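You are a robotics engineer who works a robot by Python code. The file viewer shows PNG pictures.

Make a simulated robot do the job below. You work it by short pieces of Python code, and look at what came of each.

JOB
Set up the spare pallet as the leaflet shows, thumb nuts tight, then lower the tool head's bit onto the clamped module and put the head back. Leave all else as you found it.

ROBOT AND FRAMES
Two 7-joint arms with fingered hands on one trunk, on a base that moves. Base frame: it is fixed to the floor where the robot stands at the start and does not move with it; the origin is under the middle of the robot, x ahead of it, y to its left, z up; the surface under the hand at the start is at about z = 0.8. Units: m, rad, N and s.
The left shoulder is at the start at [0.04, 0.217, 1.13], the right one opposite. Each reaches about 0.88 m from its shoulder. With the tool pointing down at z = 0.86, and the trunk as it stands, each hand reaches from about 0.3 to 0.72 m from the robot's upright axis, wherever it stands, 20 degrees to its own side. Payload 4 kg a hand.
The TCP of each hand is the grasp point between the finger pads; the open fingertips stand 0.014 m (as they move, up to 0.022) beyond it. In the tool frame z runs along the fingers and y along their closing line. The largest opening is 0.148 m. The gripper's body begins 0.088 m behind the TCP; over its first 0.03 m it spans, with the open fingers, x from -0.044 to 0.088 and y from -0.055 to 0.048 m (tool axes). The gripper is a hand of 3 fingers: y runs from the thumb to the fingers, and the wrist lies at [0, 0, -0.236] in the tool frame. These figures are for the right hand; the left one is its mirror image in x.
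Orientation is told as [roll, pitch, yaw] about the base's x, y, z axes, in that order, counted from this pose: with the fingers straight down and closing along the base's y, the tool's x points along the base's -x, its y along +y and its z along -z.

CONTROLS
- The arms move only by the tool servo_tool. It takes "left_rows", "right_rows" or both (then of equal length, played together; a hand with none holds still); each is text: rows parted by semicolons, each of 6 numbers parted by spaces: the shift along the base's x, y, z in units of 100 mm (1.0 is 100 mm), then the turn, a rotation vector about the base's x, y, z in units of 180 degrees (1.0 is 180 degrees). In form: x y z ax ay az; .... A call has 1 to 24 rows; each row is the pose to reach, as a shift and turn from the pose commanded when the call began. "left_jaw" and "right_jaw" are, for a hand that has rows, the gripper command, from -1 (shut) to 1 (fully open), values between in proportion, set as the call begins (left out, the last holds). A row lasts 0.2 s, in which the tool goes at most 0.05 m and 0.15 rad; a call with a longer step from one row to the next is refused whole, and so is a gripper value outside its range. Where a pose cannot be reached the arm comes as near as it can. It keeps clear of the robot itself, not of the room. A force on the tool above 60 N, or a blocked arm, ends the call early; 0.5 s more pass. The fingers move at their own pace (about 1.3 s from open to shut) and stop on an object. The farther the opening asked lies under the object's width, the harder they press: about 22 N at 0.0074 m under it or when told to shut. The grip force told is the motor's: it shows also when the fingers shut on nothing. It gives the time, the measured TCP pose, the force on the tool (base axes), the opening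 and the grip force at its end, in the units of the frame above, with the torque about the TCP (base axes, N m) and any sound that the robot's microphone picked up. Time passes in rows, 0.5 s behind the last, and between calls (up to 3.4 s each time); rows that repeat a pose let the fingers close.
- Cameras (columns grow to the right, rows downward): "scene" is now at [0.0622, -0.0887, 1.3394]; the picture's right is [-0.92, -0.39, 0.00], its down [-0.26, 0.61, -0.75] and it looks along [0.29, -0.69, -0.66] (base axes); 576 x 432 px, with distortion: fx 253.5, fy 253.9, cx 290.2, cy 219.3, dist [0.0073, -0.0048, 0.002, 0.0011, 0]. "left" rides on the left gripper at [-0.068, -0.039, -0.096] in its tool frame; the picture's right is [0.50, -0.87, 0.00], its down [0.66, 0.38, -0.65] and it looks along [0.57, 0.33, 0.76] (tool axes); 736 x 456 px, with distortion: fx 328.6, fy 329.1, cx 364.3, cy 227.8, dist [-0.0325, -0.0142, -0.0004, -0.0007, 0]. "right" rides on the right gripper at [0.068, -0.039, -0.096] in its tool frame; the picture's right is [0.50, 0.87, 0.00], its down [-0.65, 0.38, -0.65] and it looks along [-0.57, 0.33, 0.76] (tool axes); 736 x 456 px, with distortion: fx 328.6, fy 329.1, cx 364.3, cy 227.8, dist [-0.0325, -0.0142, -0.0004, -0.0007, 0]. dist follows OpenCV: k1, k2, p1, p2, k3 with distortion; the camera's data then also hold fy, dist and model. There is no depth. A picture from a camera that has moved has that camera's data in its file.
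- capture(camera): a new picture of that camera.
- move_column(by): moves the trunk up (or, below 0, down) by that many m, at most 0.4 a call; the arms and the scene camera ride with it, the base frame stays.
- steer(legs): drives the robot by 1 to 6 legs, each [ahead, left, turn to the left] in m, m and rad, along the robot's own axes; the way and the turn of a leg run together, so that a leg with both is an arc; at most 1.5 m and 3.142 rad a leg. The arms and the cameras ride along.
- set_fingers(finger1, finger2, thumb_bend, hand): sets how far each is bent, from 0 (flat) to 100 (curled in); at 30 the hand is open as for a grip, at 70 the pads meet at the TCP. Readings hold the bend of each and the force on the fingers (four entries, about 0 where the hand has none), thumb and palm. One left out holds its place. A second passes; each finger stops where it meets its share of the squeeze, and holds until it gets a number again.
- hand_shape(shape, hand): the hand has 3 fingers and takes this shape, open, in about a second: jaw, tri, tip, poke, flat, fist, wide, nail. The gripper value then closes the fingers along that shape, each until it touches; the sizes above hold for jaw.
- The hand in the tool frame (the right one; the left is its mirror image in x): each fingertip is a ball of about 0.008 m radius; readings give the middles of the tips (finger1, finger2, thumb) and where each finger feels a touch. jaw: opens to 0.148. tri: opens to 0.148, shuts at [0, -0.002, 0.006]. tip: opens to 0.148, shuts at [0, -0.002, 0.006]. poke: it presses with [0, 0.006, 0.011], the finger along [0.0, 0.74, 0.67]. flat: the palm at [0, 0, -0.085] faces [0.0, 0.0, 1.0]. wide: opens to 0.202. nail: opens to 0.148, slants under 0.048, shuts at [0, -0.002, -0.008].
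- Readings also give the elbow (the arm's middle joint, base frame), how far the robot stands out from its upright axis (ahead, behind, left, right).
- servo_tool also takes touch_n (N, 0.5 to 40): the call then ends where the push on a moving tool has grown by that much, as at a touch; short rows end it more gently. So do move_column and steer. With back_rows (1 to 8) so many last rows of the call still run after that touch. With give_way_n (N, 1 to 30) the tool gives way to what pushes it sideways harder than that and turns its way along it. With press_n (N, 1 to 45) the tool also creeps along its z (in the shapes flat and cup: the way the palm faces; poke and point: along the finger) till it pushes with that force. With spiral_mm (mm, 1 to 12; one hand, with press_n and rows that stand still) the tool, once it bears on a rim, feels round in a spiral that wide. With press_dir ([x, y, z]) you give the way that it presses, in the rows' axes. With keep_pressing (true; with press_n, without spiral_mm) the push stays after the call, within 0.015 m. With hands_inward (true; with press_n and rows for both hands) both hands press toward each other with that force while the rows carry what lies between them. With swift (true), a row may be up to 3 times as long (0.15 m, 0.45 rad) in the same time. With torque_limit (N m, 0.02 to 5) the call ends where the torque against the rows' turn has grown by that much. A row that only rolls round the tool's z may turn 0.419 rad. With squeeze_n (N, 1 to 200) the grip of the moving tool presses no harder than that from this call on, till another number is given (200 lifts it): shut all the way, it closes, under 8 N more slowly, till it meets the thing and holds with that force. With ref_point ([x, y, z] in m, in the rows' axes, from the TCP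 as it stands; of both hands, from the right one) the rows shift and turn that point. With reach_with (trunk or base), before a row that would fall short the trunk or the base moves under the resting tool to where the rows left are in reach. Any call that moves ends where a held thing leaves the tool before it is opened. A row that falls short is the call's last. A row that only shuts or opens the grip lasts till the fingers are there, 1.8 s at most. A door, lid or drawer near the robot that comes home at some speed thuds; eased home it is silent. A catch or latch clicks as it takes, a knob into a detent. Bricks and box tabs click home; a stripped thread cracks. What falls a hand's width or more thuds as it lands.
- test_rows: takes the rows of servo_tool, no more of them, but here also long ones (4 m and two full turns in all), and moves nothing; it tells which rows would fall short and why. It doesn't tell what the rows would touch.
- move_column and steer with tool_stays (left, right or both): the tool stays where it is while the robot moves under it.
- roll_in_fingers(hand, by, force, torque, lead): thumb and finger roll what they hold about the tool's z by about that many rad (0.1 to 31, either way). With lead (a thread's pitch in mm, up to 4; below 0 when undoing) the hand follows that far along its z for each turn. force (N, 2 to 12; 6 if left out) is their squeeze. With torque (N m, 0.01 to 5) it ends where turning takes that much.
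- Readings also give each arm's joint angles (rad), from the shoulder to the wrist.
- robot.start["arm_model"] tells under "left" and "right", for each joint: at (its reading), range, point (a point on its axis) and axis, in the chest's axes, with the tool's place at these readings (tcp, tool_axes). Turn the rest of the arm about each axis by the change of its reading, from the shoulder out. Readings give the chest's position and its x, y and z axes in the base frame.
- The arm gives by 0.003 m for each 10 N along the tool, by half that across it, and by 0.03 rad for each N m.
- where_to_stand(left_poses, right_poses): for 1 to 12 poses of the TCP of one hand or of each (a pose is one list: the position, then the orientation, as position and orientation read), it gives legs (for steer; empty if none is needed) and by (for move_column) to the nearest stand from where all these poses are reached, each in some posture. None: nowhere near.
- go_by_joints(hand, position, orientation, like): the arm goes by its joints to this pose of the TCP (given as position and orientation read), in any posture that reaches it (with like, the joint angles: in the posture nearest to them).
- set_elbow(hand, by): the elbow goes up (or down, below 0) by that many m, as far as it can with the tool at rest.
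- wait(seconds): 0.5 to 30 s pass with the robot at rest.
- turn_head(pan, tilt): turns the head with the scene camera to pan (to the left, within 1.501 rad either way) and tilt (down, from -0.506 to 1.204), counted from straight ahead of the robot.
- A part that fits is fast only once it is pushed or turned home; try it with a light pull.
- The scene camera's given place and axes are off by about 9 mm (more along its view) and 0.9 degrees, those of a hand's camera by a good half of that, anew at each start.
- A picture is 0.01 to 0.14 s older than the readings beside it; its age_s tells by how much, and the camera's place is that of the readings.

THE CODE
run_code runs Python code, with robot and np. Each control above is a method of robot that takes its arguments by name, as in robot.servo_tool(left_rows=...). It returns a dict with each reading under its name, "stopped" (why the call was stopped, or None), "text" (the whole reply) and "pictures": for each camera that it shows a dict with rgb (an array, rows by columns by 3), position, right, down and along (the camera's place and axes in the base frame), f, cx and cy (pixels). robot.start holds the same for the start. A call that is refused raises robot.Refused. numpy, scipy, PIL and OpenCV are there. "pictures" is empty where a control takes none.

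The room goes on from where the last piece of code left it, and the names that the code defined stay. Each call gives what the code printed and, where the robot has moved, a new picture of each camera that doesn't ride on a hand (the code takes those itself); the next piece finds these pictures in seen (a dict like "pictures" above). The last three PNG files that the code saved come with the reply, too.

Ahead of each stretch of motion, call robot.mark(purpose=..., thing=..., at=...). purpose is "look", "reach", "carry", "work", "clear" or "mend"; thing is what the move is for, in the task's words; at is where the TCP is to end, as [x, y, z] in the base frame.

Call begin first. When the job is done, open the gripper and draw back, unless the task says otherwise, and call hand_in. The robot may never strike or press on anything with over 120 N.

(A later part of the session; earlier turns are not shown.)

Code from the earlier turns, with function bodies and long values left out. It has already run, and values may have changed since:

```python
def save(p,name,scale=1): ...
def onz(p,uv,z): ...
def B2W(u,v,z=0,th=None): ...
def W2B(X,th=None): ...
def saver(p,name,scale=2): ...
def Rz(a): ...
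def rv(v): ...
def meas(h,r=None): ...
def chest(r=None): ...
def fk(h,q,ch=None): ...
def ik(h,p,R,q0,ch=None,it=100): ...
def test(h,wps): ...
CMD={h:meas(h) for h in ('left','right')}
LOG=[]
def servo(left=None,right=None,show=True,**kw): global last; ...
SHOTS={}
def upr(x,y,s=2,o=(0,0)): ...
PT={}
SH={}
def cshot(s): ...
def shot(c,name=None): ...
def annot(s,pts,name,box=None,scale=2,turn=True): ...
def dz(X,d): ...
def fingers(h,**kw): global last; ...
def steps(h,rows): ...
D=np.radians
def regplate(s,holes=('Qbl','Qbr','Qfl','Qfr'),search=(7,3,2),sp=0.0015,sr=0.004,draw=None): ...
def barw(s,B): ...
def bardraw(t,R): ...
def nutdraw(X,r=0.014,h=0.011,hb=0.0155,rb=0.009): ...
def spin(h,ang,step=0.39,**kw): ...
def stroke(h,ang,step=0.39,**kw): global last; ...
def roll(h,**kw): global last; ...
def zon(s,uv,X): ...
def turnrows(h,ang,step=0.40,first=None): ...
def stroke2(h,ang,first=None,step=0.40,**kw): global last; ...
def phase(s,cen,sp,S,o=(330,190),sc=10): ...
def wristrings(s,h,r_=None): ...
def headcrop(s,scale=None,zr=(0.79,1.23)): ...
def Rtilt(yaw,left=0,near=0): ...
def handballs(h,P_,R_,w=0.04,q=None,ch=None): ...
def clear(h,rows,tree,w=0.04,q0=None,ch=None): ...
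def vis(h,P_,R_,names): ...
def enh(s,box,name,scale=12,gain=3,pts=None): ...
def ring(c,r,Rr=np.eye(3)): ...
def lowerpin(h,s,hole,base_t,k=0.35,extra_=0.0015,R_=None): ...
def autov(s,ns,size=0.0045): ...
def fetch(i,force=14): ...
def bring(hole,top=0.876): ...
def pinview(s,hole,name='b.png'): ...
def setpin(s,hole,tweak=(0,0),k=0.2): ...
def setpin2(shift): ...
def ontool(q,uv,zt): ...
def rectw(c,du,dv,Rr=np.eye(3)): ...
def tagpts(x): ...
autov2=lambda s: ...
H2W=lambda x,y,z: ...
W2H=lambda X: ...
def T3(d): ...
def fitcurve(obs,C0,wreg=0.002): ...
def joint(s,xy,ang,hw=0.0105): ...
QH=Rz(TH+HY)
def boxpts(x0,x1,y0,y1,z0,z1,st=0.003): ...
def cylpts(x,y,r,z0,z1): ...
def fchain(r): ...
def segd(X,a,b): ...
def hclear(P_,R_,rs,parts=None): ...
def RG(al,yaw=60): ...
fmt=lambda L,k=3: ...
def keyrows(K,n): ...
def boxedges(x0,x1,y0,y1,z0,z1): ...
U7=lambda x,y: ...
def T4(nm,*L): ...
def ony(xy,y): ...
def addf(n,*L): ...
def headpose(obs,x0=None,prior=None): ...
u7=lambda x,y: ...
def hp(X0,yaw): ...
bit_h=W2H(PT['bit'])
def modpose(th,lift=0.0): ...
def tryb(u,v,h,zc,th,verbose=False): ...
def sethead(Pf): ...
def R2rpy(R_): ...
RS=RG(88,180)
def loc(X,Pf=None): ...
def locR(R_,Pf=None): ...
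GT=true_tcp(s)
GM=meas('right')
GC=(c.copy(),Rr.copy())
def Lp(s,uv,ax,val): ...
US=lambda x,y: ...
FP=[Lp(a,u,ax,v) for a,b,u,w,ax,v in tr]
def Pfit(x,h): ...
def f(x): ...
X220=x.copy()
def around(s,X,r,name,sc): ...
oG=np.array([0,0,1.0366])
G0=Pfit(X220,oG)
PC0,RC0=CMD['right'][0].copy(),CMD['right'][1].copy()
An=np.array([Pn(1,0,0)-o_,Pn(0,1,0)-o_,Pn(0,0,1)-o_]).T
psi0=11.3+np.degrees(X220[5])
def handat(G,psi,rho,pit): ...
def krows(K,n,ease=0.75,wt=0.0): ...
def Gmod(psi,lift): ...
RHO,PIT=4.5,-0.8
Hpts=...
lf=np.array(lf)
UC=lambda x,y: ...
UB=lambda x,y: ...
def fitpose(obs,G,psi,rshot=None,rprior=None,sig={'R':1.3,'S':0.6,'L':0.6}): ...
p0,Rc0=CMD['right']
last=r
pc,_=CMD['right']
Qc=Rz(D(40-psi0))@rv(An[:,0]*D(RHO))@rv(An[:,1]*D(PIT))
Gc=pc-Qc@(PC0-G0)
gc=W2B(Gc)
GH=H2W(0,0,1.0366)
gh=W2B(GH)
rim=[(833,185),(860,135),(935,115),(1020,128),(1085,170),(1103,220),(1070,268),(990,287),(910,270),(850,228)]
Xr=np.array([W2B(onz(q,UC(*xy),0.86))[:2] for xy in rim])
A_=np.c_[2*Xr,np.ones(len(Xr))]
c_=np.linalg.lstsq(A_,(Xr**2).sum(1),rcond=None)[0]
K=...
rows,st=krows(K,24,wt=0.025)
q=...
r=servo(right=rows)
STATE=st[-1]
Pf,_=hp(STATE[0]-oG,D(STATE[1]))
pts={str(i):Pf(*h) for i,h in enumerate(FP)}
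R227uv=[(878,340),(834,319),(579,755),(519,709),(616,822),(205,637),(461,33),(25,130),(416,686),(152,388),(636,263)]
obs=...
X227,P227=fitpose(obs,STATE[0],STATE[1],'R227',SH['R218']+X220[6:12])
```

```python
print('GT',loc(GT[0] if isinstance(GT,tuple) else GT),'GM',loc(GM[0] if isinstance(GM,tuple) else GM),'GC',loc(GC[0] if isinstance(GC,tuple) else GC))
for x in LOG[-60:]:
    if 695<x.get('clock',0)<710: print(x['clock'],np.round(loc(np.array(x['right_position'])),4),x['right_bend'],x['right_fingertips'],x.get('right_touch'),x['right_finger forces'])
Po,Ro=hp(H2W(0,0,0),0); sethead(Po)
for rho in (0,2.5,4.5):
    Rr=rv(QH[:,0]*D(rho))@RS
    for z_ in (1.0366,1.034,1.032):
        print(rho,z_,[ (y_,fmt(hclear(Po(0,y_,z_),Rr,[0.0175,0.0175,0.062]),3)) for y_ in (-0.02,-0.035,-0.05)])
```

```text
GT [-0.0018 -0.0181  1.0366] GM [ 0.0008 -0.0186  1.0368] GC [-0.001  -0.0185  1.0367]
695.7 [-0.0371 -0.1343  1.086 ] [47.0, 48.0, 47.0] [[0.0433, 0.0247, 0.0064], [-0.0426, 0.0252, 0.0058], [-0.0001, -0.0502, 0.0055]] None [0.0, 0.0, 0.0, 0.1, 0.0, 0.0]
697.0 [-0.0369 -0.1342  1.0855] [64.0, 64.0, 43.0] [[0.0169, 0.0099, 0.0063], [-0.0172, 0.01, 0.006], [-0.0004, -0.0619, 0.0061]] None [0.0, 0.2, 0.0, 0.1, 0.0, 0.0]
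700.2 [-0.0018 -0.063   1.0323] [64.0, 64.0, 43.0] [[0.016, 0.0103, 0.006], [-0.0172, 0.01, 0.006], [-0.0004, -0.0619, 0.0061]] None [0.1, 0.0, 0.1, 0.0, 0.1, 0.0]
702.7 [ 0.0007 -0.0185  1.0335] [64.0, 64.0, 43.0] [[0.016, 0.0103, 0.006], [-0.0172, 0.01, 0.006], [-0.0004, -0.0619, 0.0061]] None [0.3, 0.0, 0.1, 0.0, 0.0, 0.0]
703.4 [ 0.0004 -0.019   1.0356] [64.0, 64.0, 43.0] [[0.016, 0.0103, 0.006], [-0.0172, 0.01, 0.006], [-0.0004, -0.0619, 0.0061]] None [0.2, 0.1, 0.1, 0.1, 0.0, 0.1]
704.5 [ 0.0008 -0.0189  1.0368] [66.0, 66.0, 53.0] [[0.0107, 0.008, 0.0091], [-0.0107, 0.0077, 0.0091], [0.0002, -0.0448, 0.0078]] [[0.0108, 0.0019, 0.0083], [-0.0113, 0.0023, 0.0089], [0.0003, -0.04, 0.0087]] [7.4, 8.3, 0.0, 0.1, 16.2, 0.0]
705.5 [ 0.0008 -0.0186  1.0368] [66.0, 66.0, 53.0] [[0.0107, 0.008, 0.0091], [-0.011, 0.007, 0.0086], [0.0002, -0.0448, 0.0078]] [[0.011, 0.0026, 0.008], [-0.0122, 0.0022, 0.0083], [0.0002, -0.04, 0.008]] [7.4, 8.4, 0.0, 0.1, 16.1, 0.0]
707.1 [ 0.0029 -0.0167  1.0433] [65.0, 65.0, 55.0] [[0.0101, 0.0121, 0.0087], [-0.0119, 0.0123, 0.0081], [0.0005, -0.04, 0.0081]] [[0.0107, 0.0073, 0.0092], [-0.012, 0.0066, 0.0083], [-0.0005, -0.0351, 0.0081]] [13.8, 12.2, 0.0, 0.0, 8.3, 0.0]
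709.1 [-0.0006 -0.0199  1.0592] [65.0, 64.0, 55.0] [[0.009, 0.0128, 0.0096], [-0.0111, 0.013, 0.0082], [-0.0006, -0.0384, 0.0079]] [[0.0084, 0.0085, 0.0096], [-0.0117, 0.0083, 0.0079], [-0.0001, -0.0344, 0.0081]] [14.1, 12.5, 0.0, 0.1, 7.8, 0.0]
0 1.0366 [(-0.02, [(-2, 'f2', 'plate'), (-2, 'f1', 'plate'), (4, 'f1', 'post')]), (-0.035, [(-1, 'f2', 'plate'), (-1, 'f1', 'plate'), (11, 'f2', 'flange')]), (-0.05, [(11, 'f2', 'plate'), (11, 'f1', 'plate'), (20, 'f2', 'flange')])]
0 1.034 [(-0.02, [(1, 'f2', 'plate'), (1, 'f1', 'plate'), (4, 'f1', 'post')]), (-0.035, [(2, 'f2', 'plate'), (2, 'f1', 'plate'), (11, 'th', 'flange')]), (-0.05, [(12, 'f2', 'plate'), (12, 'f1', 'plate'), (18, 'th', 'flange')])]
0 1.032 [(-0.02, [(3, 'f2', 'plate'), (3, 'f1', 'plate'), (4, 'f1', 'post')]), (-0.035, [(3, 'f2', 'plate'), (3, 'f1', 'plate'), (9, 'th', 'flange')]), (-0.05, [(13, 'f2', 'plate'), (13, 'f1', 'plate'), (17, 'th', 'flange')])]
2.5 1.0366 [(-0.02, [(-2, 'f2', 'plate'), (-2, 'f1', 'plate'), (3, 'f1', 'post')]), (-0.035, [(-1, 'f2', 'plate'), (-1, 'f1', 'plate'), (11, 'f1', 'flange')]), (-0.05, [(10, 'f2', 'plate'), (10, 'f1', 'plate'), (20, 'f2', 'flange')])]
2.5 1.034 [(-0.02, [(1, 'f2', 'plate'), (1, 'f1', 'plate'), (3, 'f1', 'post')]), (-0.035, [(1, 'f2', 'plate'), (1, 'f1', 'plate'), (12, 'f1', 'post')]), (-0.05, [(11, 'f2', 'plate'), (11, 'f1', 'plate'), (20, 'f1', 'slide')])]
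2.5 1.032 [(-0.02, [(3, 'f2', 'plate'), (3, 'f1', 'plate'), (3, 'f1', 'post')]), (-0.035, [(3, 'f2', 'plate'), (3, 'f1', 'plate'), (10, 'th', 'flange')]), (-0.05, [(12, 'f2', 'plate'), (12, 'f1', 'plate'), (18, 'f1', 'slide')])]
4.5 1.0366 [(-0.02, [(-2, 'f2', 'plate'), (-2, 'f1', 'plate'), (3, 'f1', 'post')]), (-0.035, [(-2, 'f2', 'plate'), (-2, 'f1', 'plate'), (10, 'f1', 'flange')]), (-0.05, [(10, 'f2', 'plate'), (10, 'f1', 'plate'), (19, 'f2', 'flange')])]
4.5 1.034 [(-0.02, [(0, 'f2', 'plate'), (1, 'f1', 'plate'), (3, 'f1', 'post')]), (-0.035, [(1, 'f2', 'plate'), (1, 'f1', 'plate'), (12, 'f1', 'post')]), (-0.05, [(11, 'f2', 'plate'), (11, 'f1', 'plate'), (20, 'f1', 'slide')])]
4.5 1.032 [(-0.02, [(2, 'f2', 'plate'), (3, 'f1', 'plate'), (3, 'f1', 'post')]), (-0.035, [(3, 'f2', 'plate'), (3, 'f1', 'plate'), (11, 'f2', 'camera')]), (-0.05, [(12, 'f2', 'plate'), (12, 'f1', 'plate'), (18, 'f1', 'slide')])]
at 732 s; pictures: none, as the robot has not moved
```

```python
p0,Rs=CMD['right']; ey=QH[:,1]
dd=[(0.002,-0.003),(0.005,-0.008),(0.008,-0.012),(0.009,-0.015),(0.009,-0.017),(0.009,-0.019),(0.008,-0.021),(0.0065,-0.0225),(0.0045,-0.024),(0.0025,-0.025),(0.001,-0.0255),(0,-0.0255),(0,-0.0255),(0,-0.0255),(0,-0.0255)]
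rows=[(dz(p0+ey*a,b),Rs) for a,b in dd]
r=servo(right=rows)
print(W2H(meas('right')[0]),r.get('right_mean force'),r['right_bend'],r['right_fingertips'],r.get('right_touch'))
shot('right','R228'); shot('scene','S228')
SH['S228']=SH['S227'].copy(); regplate('S228',sp=0.004,sr=0.008,search=(5,3,2))
SH['R228']=SH['R218']+X220[6:12]+X227[6:12]
pts={str(i):Po(*h) for i,h in enumerate(FP)}
for k in ('Tk1','Tk2','Tk3'): pts[k]=PT[k]
annot('R228',{k:v for k,v in pts.items() if not k.isdigit() or int(k)<11},'a.png',scale=2)
annot('S228',{k:v for k,v in pts.items() if not k.isdigit() or int(k)>=11 or k=='0'},'b.png',box=(320,40,460,260),scale=6,turn=False)
```

```text
right B=[ 0.8581 -0.542   1.0407] rpy=[-1.622  0.013  3.122] F=[  1.    0.3 -11.6] M=[-0.06 -0.03  0.  ] w=0.0383 g=16.3 ff=[11.8, 10.0, 0.1, 0.1, 10.3, 0.0] q=[ 0.94  1.14 -0.87  1.32 -0.55  1.13 -1.87]
  t=735.3 stopped=None right joints allow a turn about the tool's z of: [5.585, -1.396]
[ 0.0006 -0.0213  1.0407] [0.11, 0.36, -11.59] [66.0, 64.0, 55.0] [[0.0078, 0.0128, 0.0081], [-0.0126, 0.0137, 0.0078], [0.0004, -0.0404, 0.0086]] [[0.0083, 0.0075, 0.0081], [-0.0131, 0.0072, 0.0087], [-0.0003, -0.0355, 0.0069]]
S228 shift [ 0.4 -0.2 -0.5  3.   2.3 -2. ] edges [101, 0, 0, 0, 0] of 102 med 0.10
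at 735 s; pictures: scene, a.png, b.png
```

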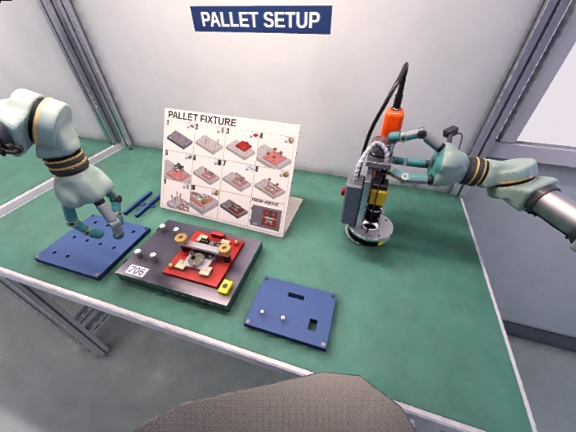

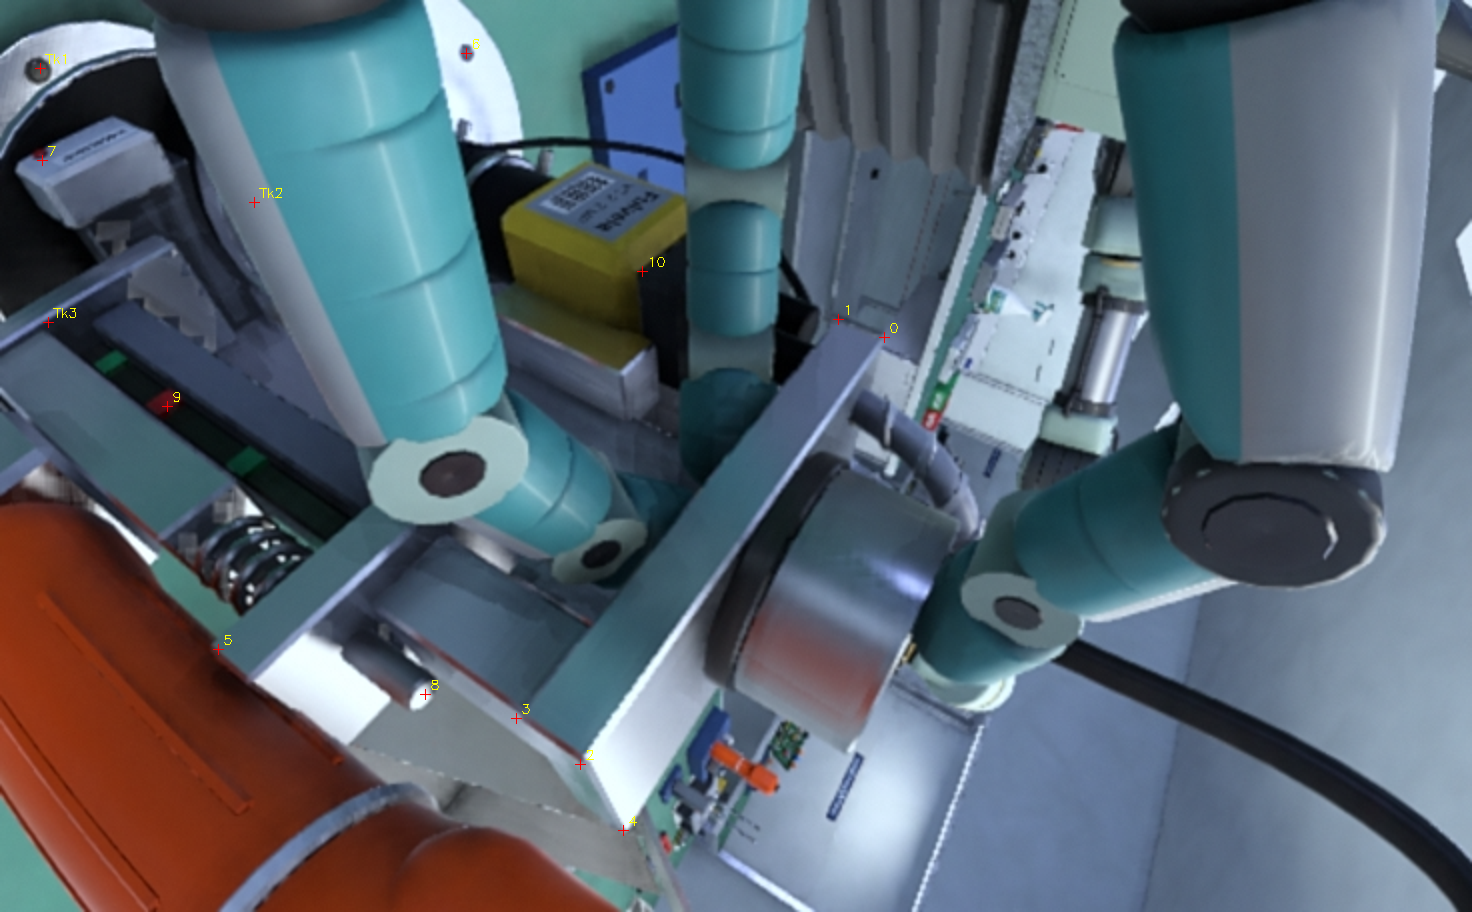

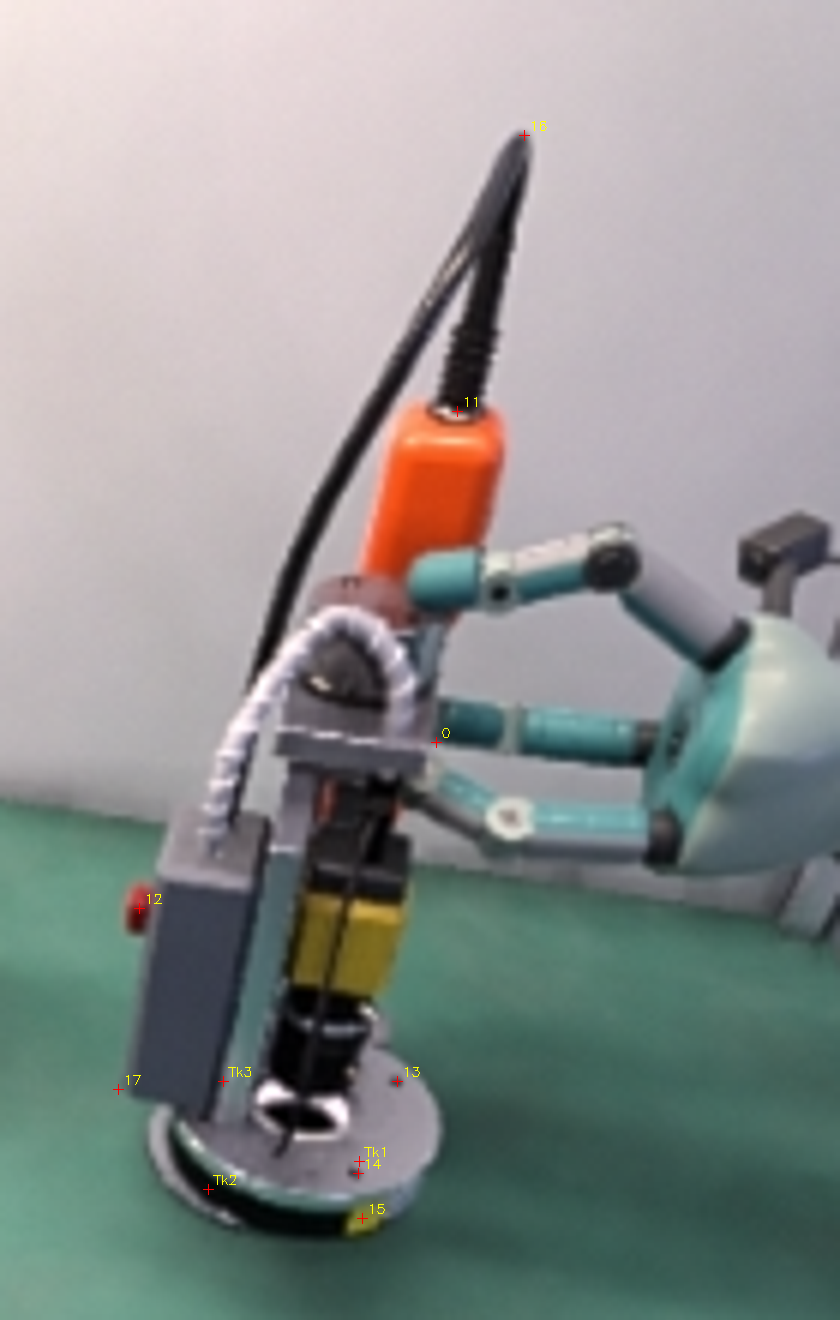

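```python
p0,Rs=CMD['right']
rows=[(dz(p0,-d_),Rs) for d_ in (0.002,0.004,0.006,0.008,0.0095,0.0095,0.0095,0.0095)]
r=servo(right=rows)
print(W2H(meas('right')[0]),W2H(CMD['right'][0]),r.get('right_mean force'),r['right_bend'],r['right_fingertips'],r.get('right_touch'))
shot('right','R229'); shot('scene','S229')
SH['S229']=SH['S228'].copy(); SH['R229']=SH['R228'].copy()
annot('R229',{k:v for k,v in pts.items() if not k.isdigit() or int(k)<11},'a.png',scale=2)
annot('S229',{k:v for k,v in pts.items() if not k.isdigit() or int(k)>=11 or k=='0'},'b.png',box=(320,40,460,260),scale=6,turn=False)
```

```text
right B=[ 0.8593 -0.541   1.0359] rpy=[-1.636  0.013  3.122] F=[ 0.6 -2.8  2.1] M=[ 0.24  0.01 -0.03] w=0.0383 g=15.9 ff=[7.7, 6.0, 0.0, 0.0, 16.5, 0.0] q=[ 0.92  1.13 -0.86  1.3  -0.54  1.15 -1.9 ]
  t=736.9 stopped=None right joints allow a turn about the tool's z of: [5.585, -1.222]
[ 0.0019 -0.0204  1.0359] [ 0.0003 -0.018   1.0309] [-0.1, -2.05, 1.86] [67.0, 66.0, 53.0] [[0.0079, 0.0084, 0.008], [-0.0122, 0.0079, 0.0077], [0.0004, -0.0434, 0.0087]] [[0.0102, 0.0031, 0.0082], [-0.0135, 0.0029, 0.0074], [0.0, -0.0398, 0.0072]]
at 737 s; pictures: scene, a.png, b.png
```

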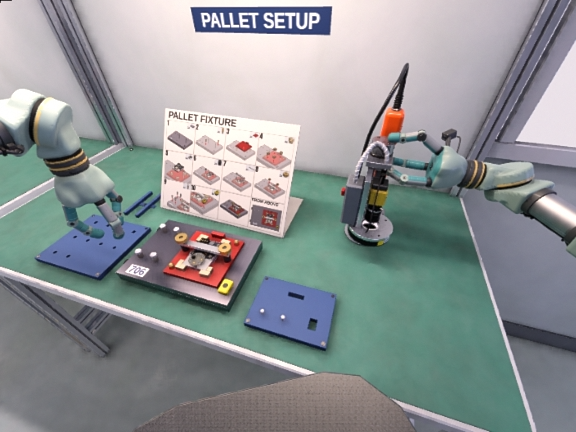

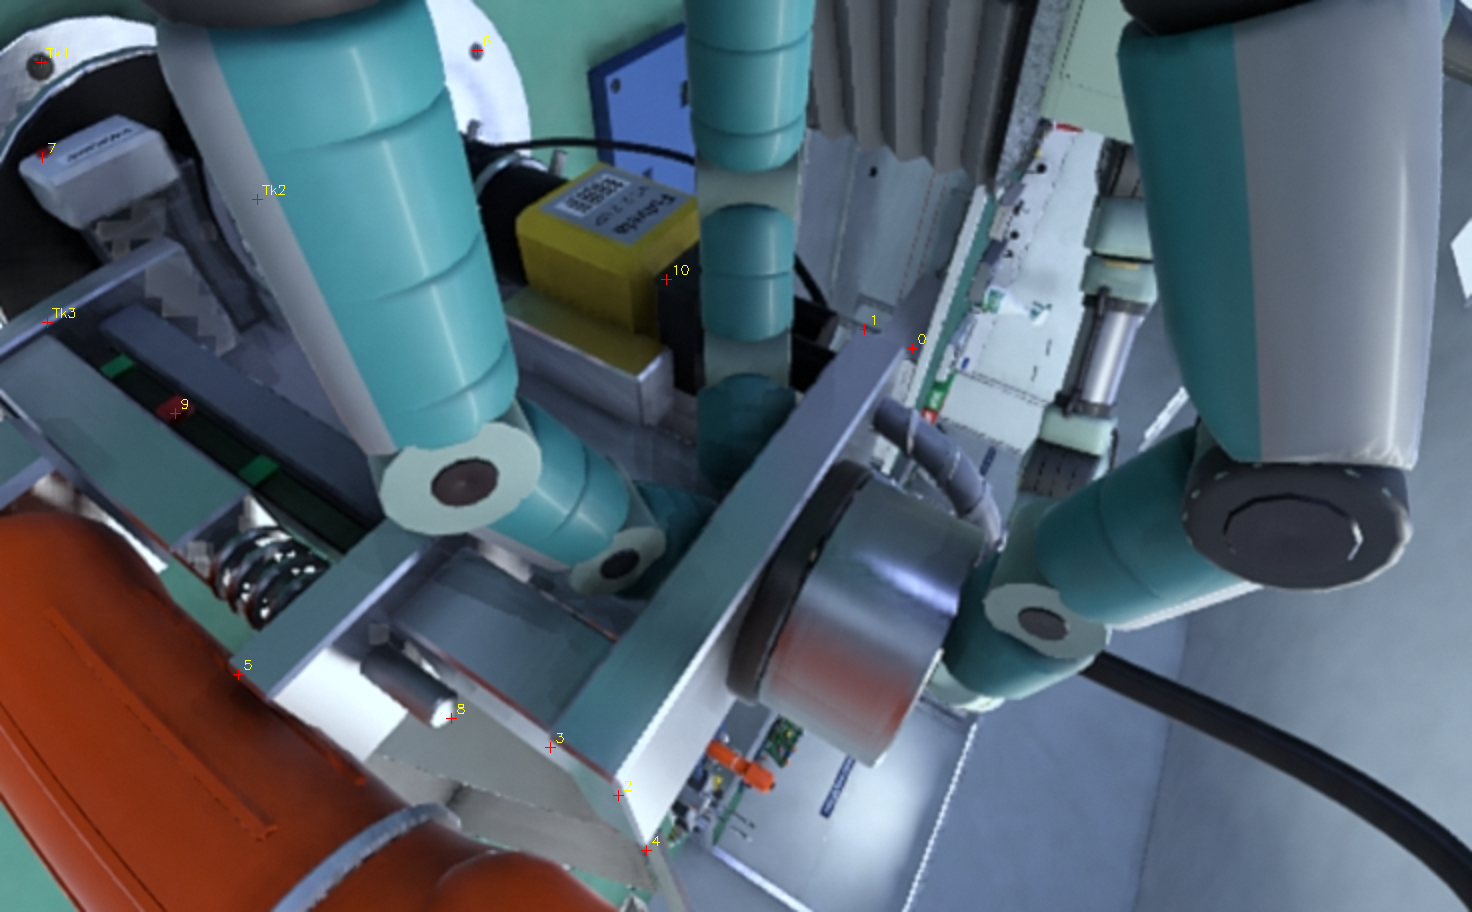

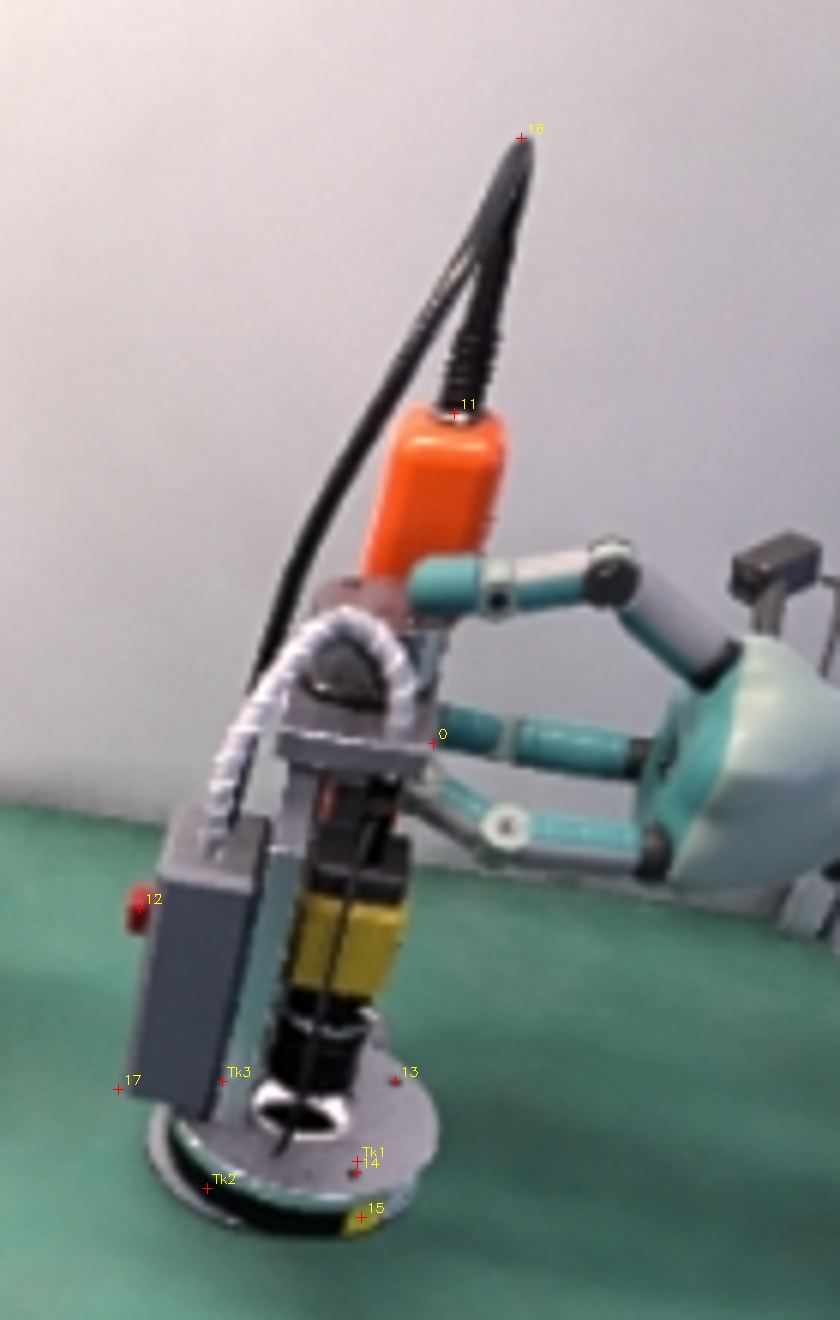

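```python
robot.mark(purpose='clear',thing='tool head',at=[float(v) for v in Po(-0.06,-0.19,1.04)])
r=fingers('right',finger1=64,finger2=64,thumb_bend=41)
print(W2H(meas('right')[0]))
shot('right','R230'); shot('scene','S230')
SH['S230']=SH['S228'].copy(); SH['R230']=SH['R228'].copy()
annot('R230',{k:v for k,v in pts.items() if not k.isdigit() or int(k)<11},'a.png',scale=2)
annot('S230',{k:v for k,v in pts.items() if not k.isdigit() or int(k)>=11 or k=='0'},'b.png',box=(320,40,460,260),scale=6,turn=False)
```

```text
right B=[ 0.8578 -0.5397  1.0306] rpy=[-1.612  0.015  3.125] F=[ 0.7 -0.8  1.4] M=[-0.04 -0.02  0.03] w=0.0589 g=0.1 ff=[0.1, 1.6, 0.0, 0.0, 0.0, 0.0] q=[ 0.93  1.13 -0.87  1.3  -0.56  1.15 -1.89] 
   [[0.0143, 0.0075, 0.0077], [-0.0141, 0.008, 0.0067], [-0.0001, -0.0655, 0.0058]] [None, [-0.0317, 0.0261, -0.0132], None] [65.0, 66.0, 41.0] None 
[ 0.0003 -0.0191  1.0306]
at 738 s; pictures: scene, a.png, b.png
```

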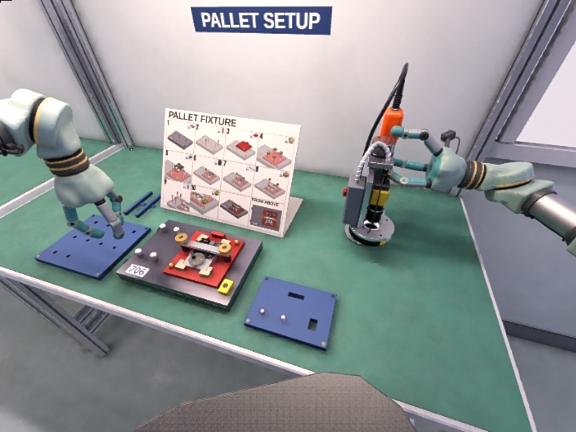

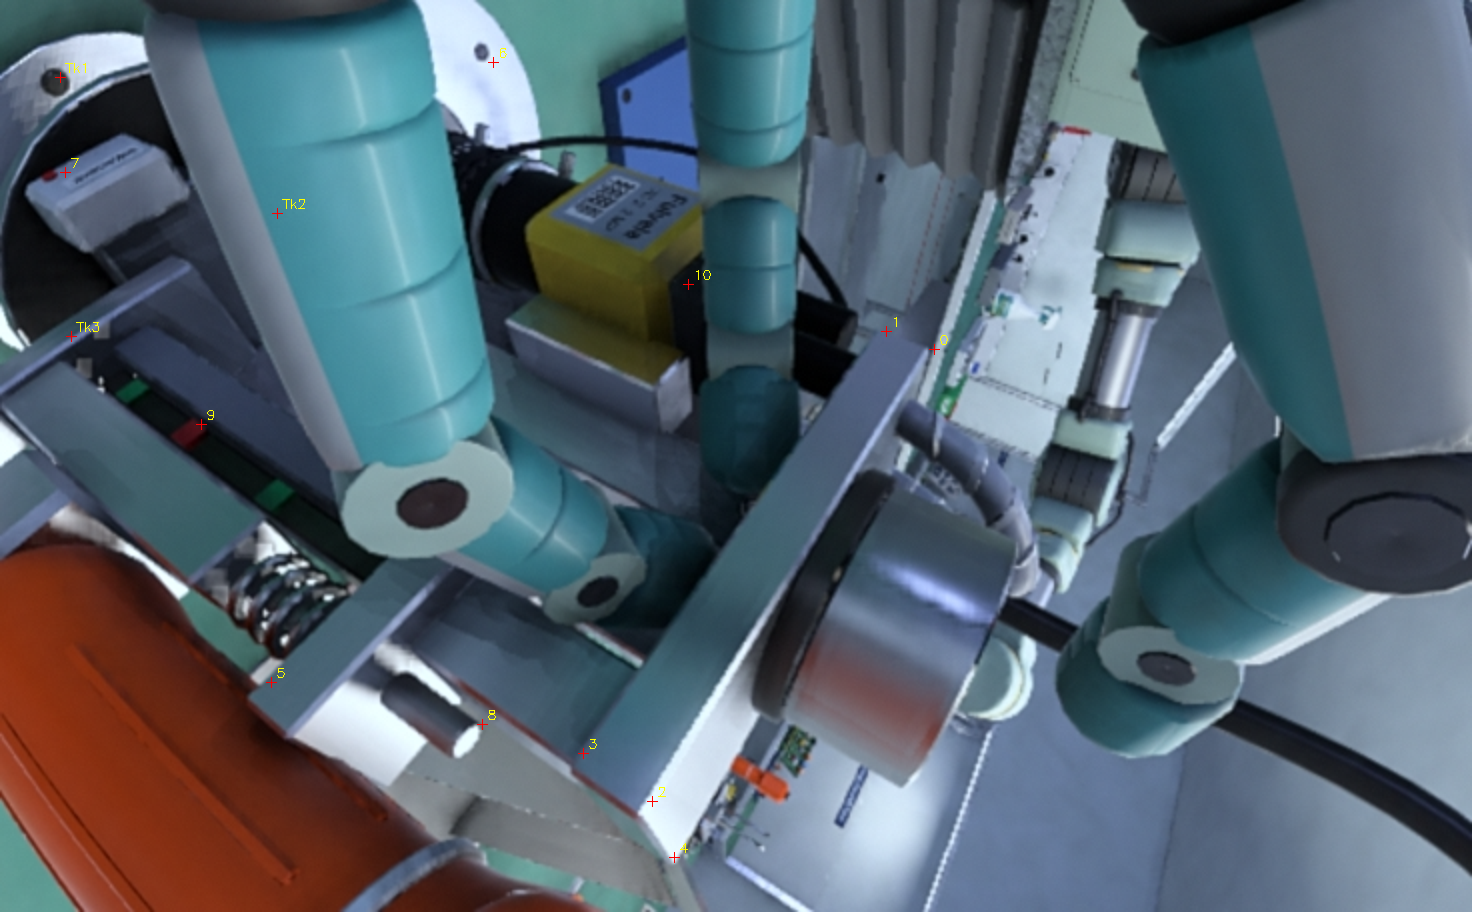

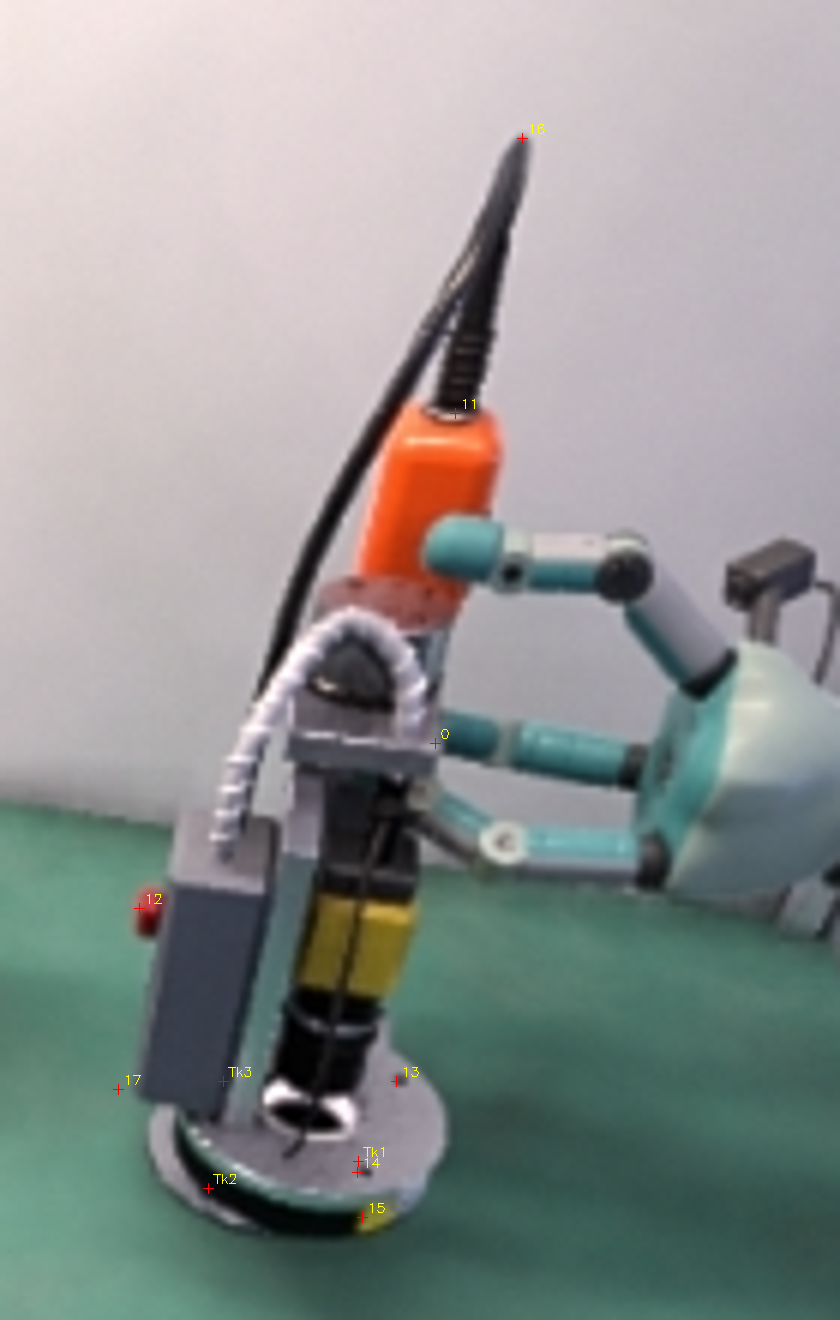

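```python
p0,Rs=CMD['right']; ex,ey=QH[:,0],QH[:,1]
dd=[(0,-0.002,0.002),(0,-0.006,0.003),(0,-0.012,0.0035),(0,-0.02,0.0035),(0,-0.031,0.004),(-0.001,-0.046,0.005),(-0.005,-0.064,0.008),(-0.014,-0.083,0.012),(-0.029,-0.10,0.017),(-0.048,-0.113,0.022),(-0.068,-0.122,0.026),(-0.085,-0.127,0.029),(-0.096,-0.129,0.03),(-0.10,-0.13,0.03)]
rows=[(dz(p0+ex*a+ey*b,c),Rs) for a,b,c in dd]
print(steps('right',rows)); print(test('right',rows))
q=np.array(last['right_joint angles'])
for p_,r_ in rows[3::2]:
    q,e=ik('right',p_,r_,q,chest()); P_=fk('right',q,chest())[2]; print(np.round(q,2),'elbow',np.round(W2B(P_[3]),2),'wrist',np.round(W2B(P_[5]),2),fmt(hclear(dz(p_,-0.002),r_,[0.0175,0.0175,0.0655]),2))
q=cshot('S230'); print('bench right edge',[np.round(W2B(onz(q,np.array(uv),0.8)),3) for uv in ((461,196),(533,430))])
```

```text
(np.float64(0.02355843797877952), np.float64(0.0))
every row is in reach
right fingertips at the last pose, as now bent (base frame): [[0.444, -0.911, 1.053], [0.418, -0.901, 1.053], [0.428, -0.91, 1.126]]
[ 0.92  1.15 -0.86  1.27 -0.56  1.2  -1.92] elbow [ 0.6  -0.91  1.03] wrist [ 0.85 -0.79  1.02] [(3, 'f1', 'plate'), (4, 'f2', 'plate')]
[ 0.9   1.19 -0.85  1.25 -0.55  1.27 -1.96] elbow [ 0.59 -0.92  1.03] wrist [ 0.85 -0.82  1.03] [(24, 'f2', 'plate'), (24, 'f1', 'plate')]
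[ 0.85  1.28 -0.83  1.27 -0.51  1.33 -2.01] elbow [ 0.57 -0.94  1.04] wrist [ 0.84 -0.86  1.03] [(60, 'f2', 'plate'), (60, 'f1', 'plate')]
[ 0.72  1.42 -0.8   1.41 -0.37  1.32 -2.08] elbow [ 0.54 -0.98  1.07] wrist [ 0.8  -0.89  1.04] [(90, 'f1', 'plate'), (91, 'f2', 'plate')]
[ 0.59  1.57 -0.81  1.57 -0.19  1.28 -2.21] elbow [ 0.51 -1.    1.11] wrist [ 0.77 -0.9   1.05] [(106, 'f1', 'plate'), (108, 'f1', 'camera')]
[ 0.56  1.63 -0.83  1.63 -0.11  1.27 -2.27] elbow [ 0.5  -1.01  1.12] wrist [ 0.75 -0.9   1.05] [(112, 'f1', 'camera'), (113, 'f1', 'plate')]
bench right edge [array([ 1.124, -0.822,  0.8  ]), array([ 0.488, -0.817,  0.8  ])]
at 738 s; pictures: scene
```

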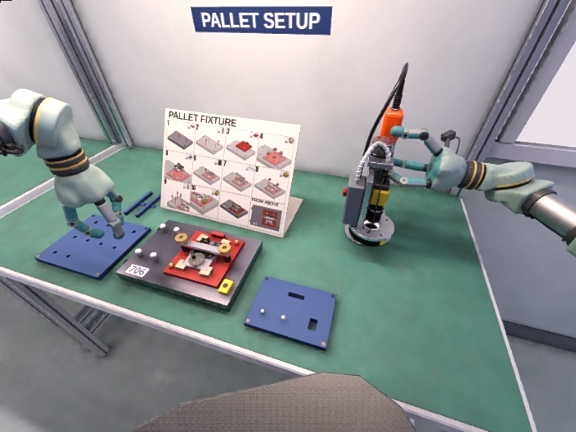

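```python
robot.mark(purpose='clear',thing='tool head',at=[float(v) for v in rows[-1][0]])
r=servo(right=rows[:7]); print(W2H(meas('right')[0]),r.get('right_touch'))
if not r['stopped'] and max(r['right_finger forces'])<1:
    r=servo(right=rows[7:],right_jaw=1.0); print(W2H(meas('right')[0]),r.get('right_touch'))
shot('right','R231'); shot('scene','S231'); shot('left','L231')
SH['S231']=SH['S228'].copy(); regplate('S231',sp=0.004,sr=0.008,search=(5,3,2))
saver(SHOTS['R231'],'a.png',2)
annot('S231',{k:v for k,v in pts.items() if not k.isdigit() or int(k)>=11 or k=='0'},'b.png',box=(320,40,460,260),scale=6,turn=False)
save(SHOTS['S231'],'c.png',2.5)
```

```text
right B=[ 0.8545 -0.6029  1.0384] rpy=[-1.614  0.015  3.125] F=[0.2 0.2 0.4] M=[-0.04 -0.01 -0.01] w=0.0581 g=0.1 ff=[0.0, 0.0, 0.0, 0.0, 0.0, 0.0] q=[ 0.87  1.23 -0.83  1.26 -0.55  1.31 -1.98]
  t=741.1 stopped=None right joints allow a turn about the tool's z of: [5.585, -1.222]
[-0.0024 -0.0823  1.0384] None
right B=[ 0.7561 -0.6668  1.0613] rpy=[-1.615  0.014  3.118] F=[-0.6 -0.8  1. ] M=[ 0.01  0.02 -0.02] w=0.1470 g=0.0 ff=[0.1, 0.1, 0.0, 0.0, 0.1, 0.1] q=[ 0.56  1.65 -0.84  1.65 -0.09  1.25 -2.28]
  t=743.0 stopped=None right joints allow a turn about the tool's z of: [6.283, -0.698]
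[-0.1003 -0.147   1.0613] None
S231 shift [ 0.2 -0.4 -0.1  2.3  2.1 -1.5] edges [105, 0, 0, 0, 0] of 106 med 0.10
at 743 s; pictures: scene, a.png, b.png, c.png
```

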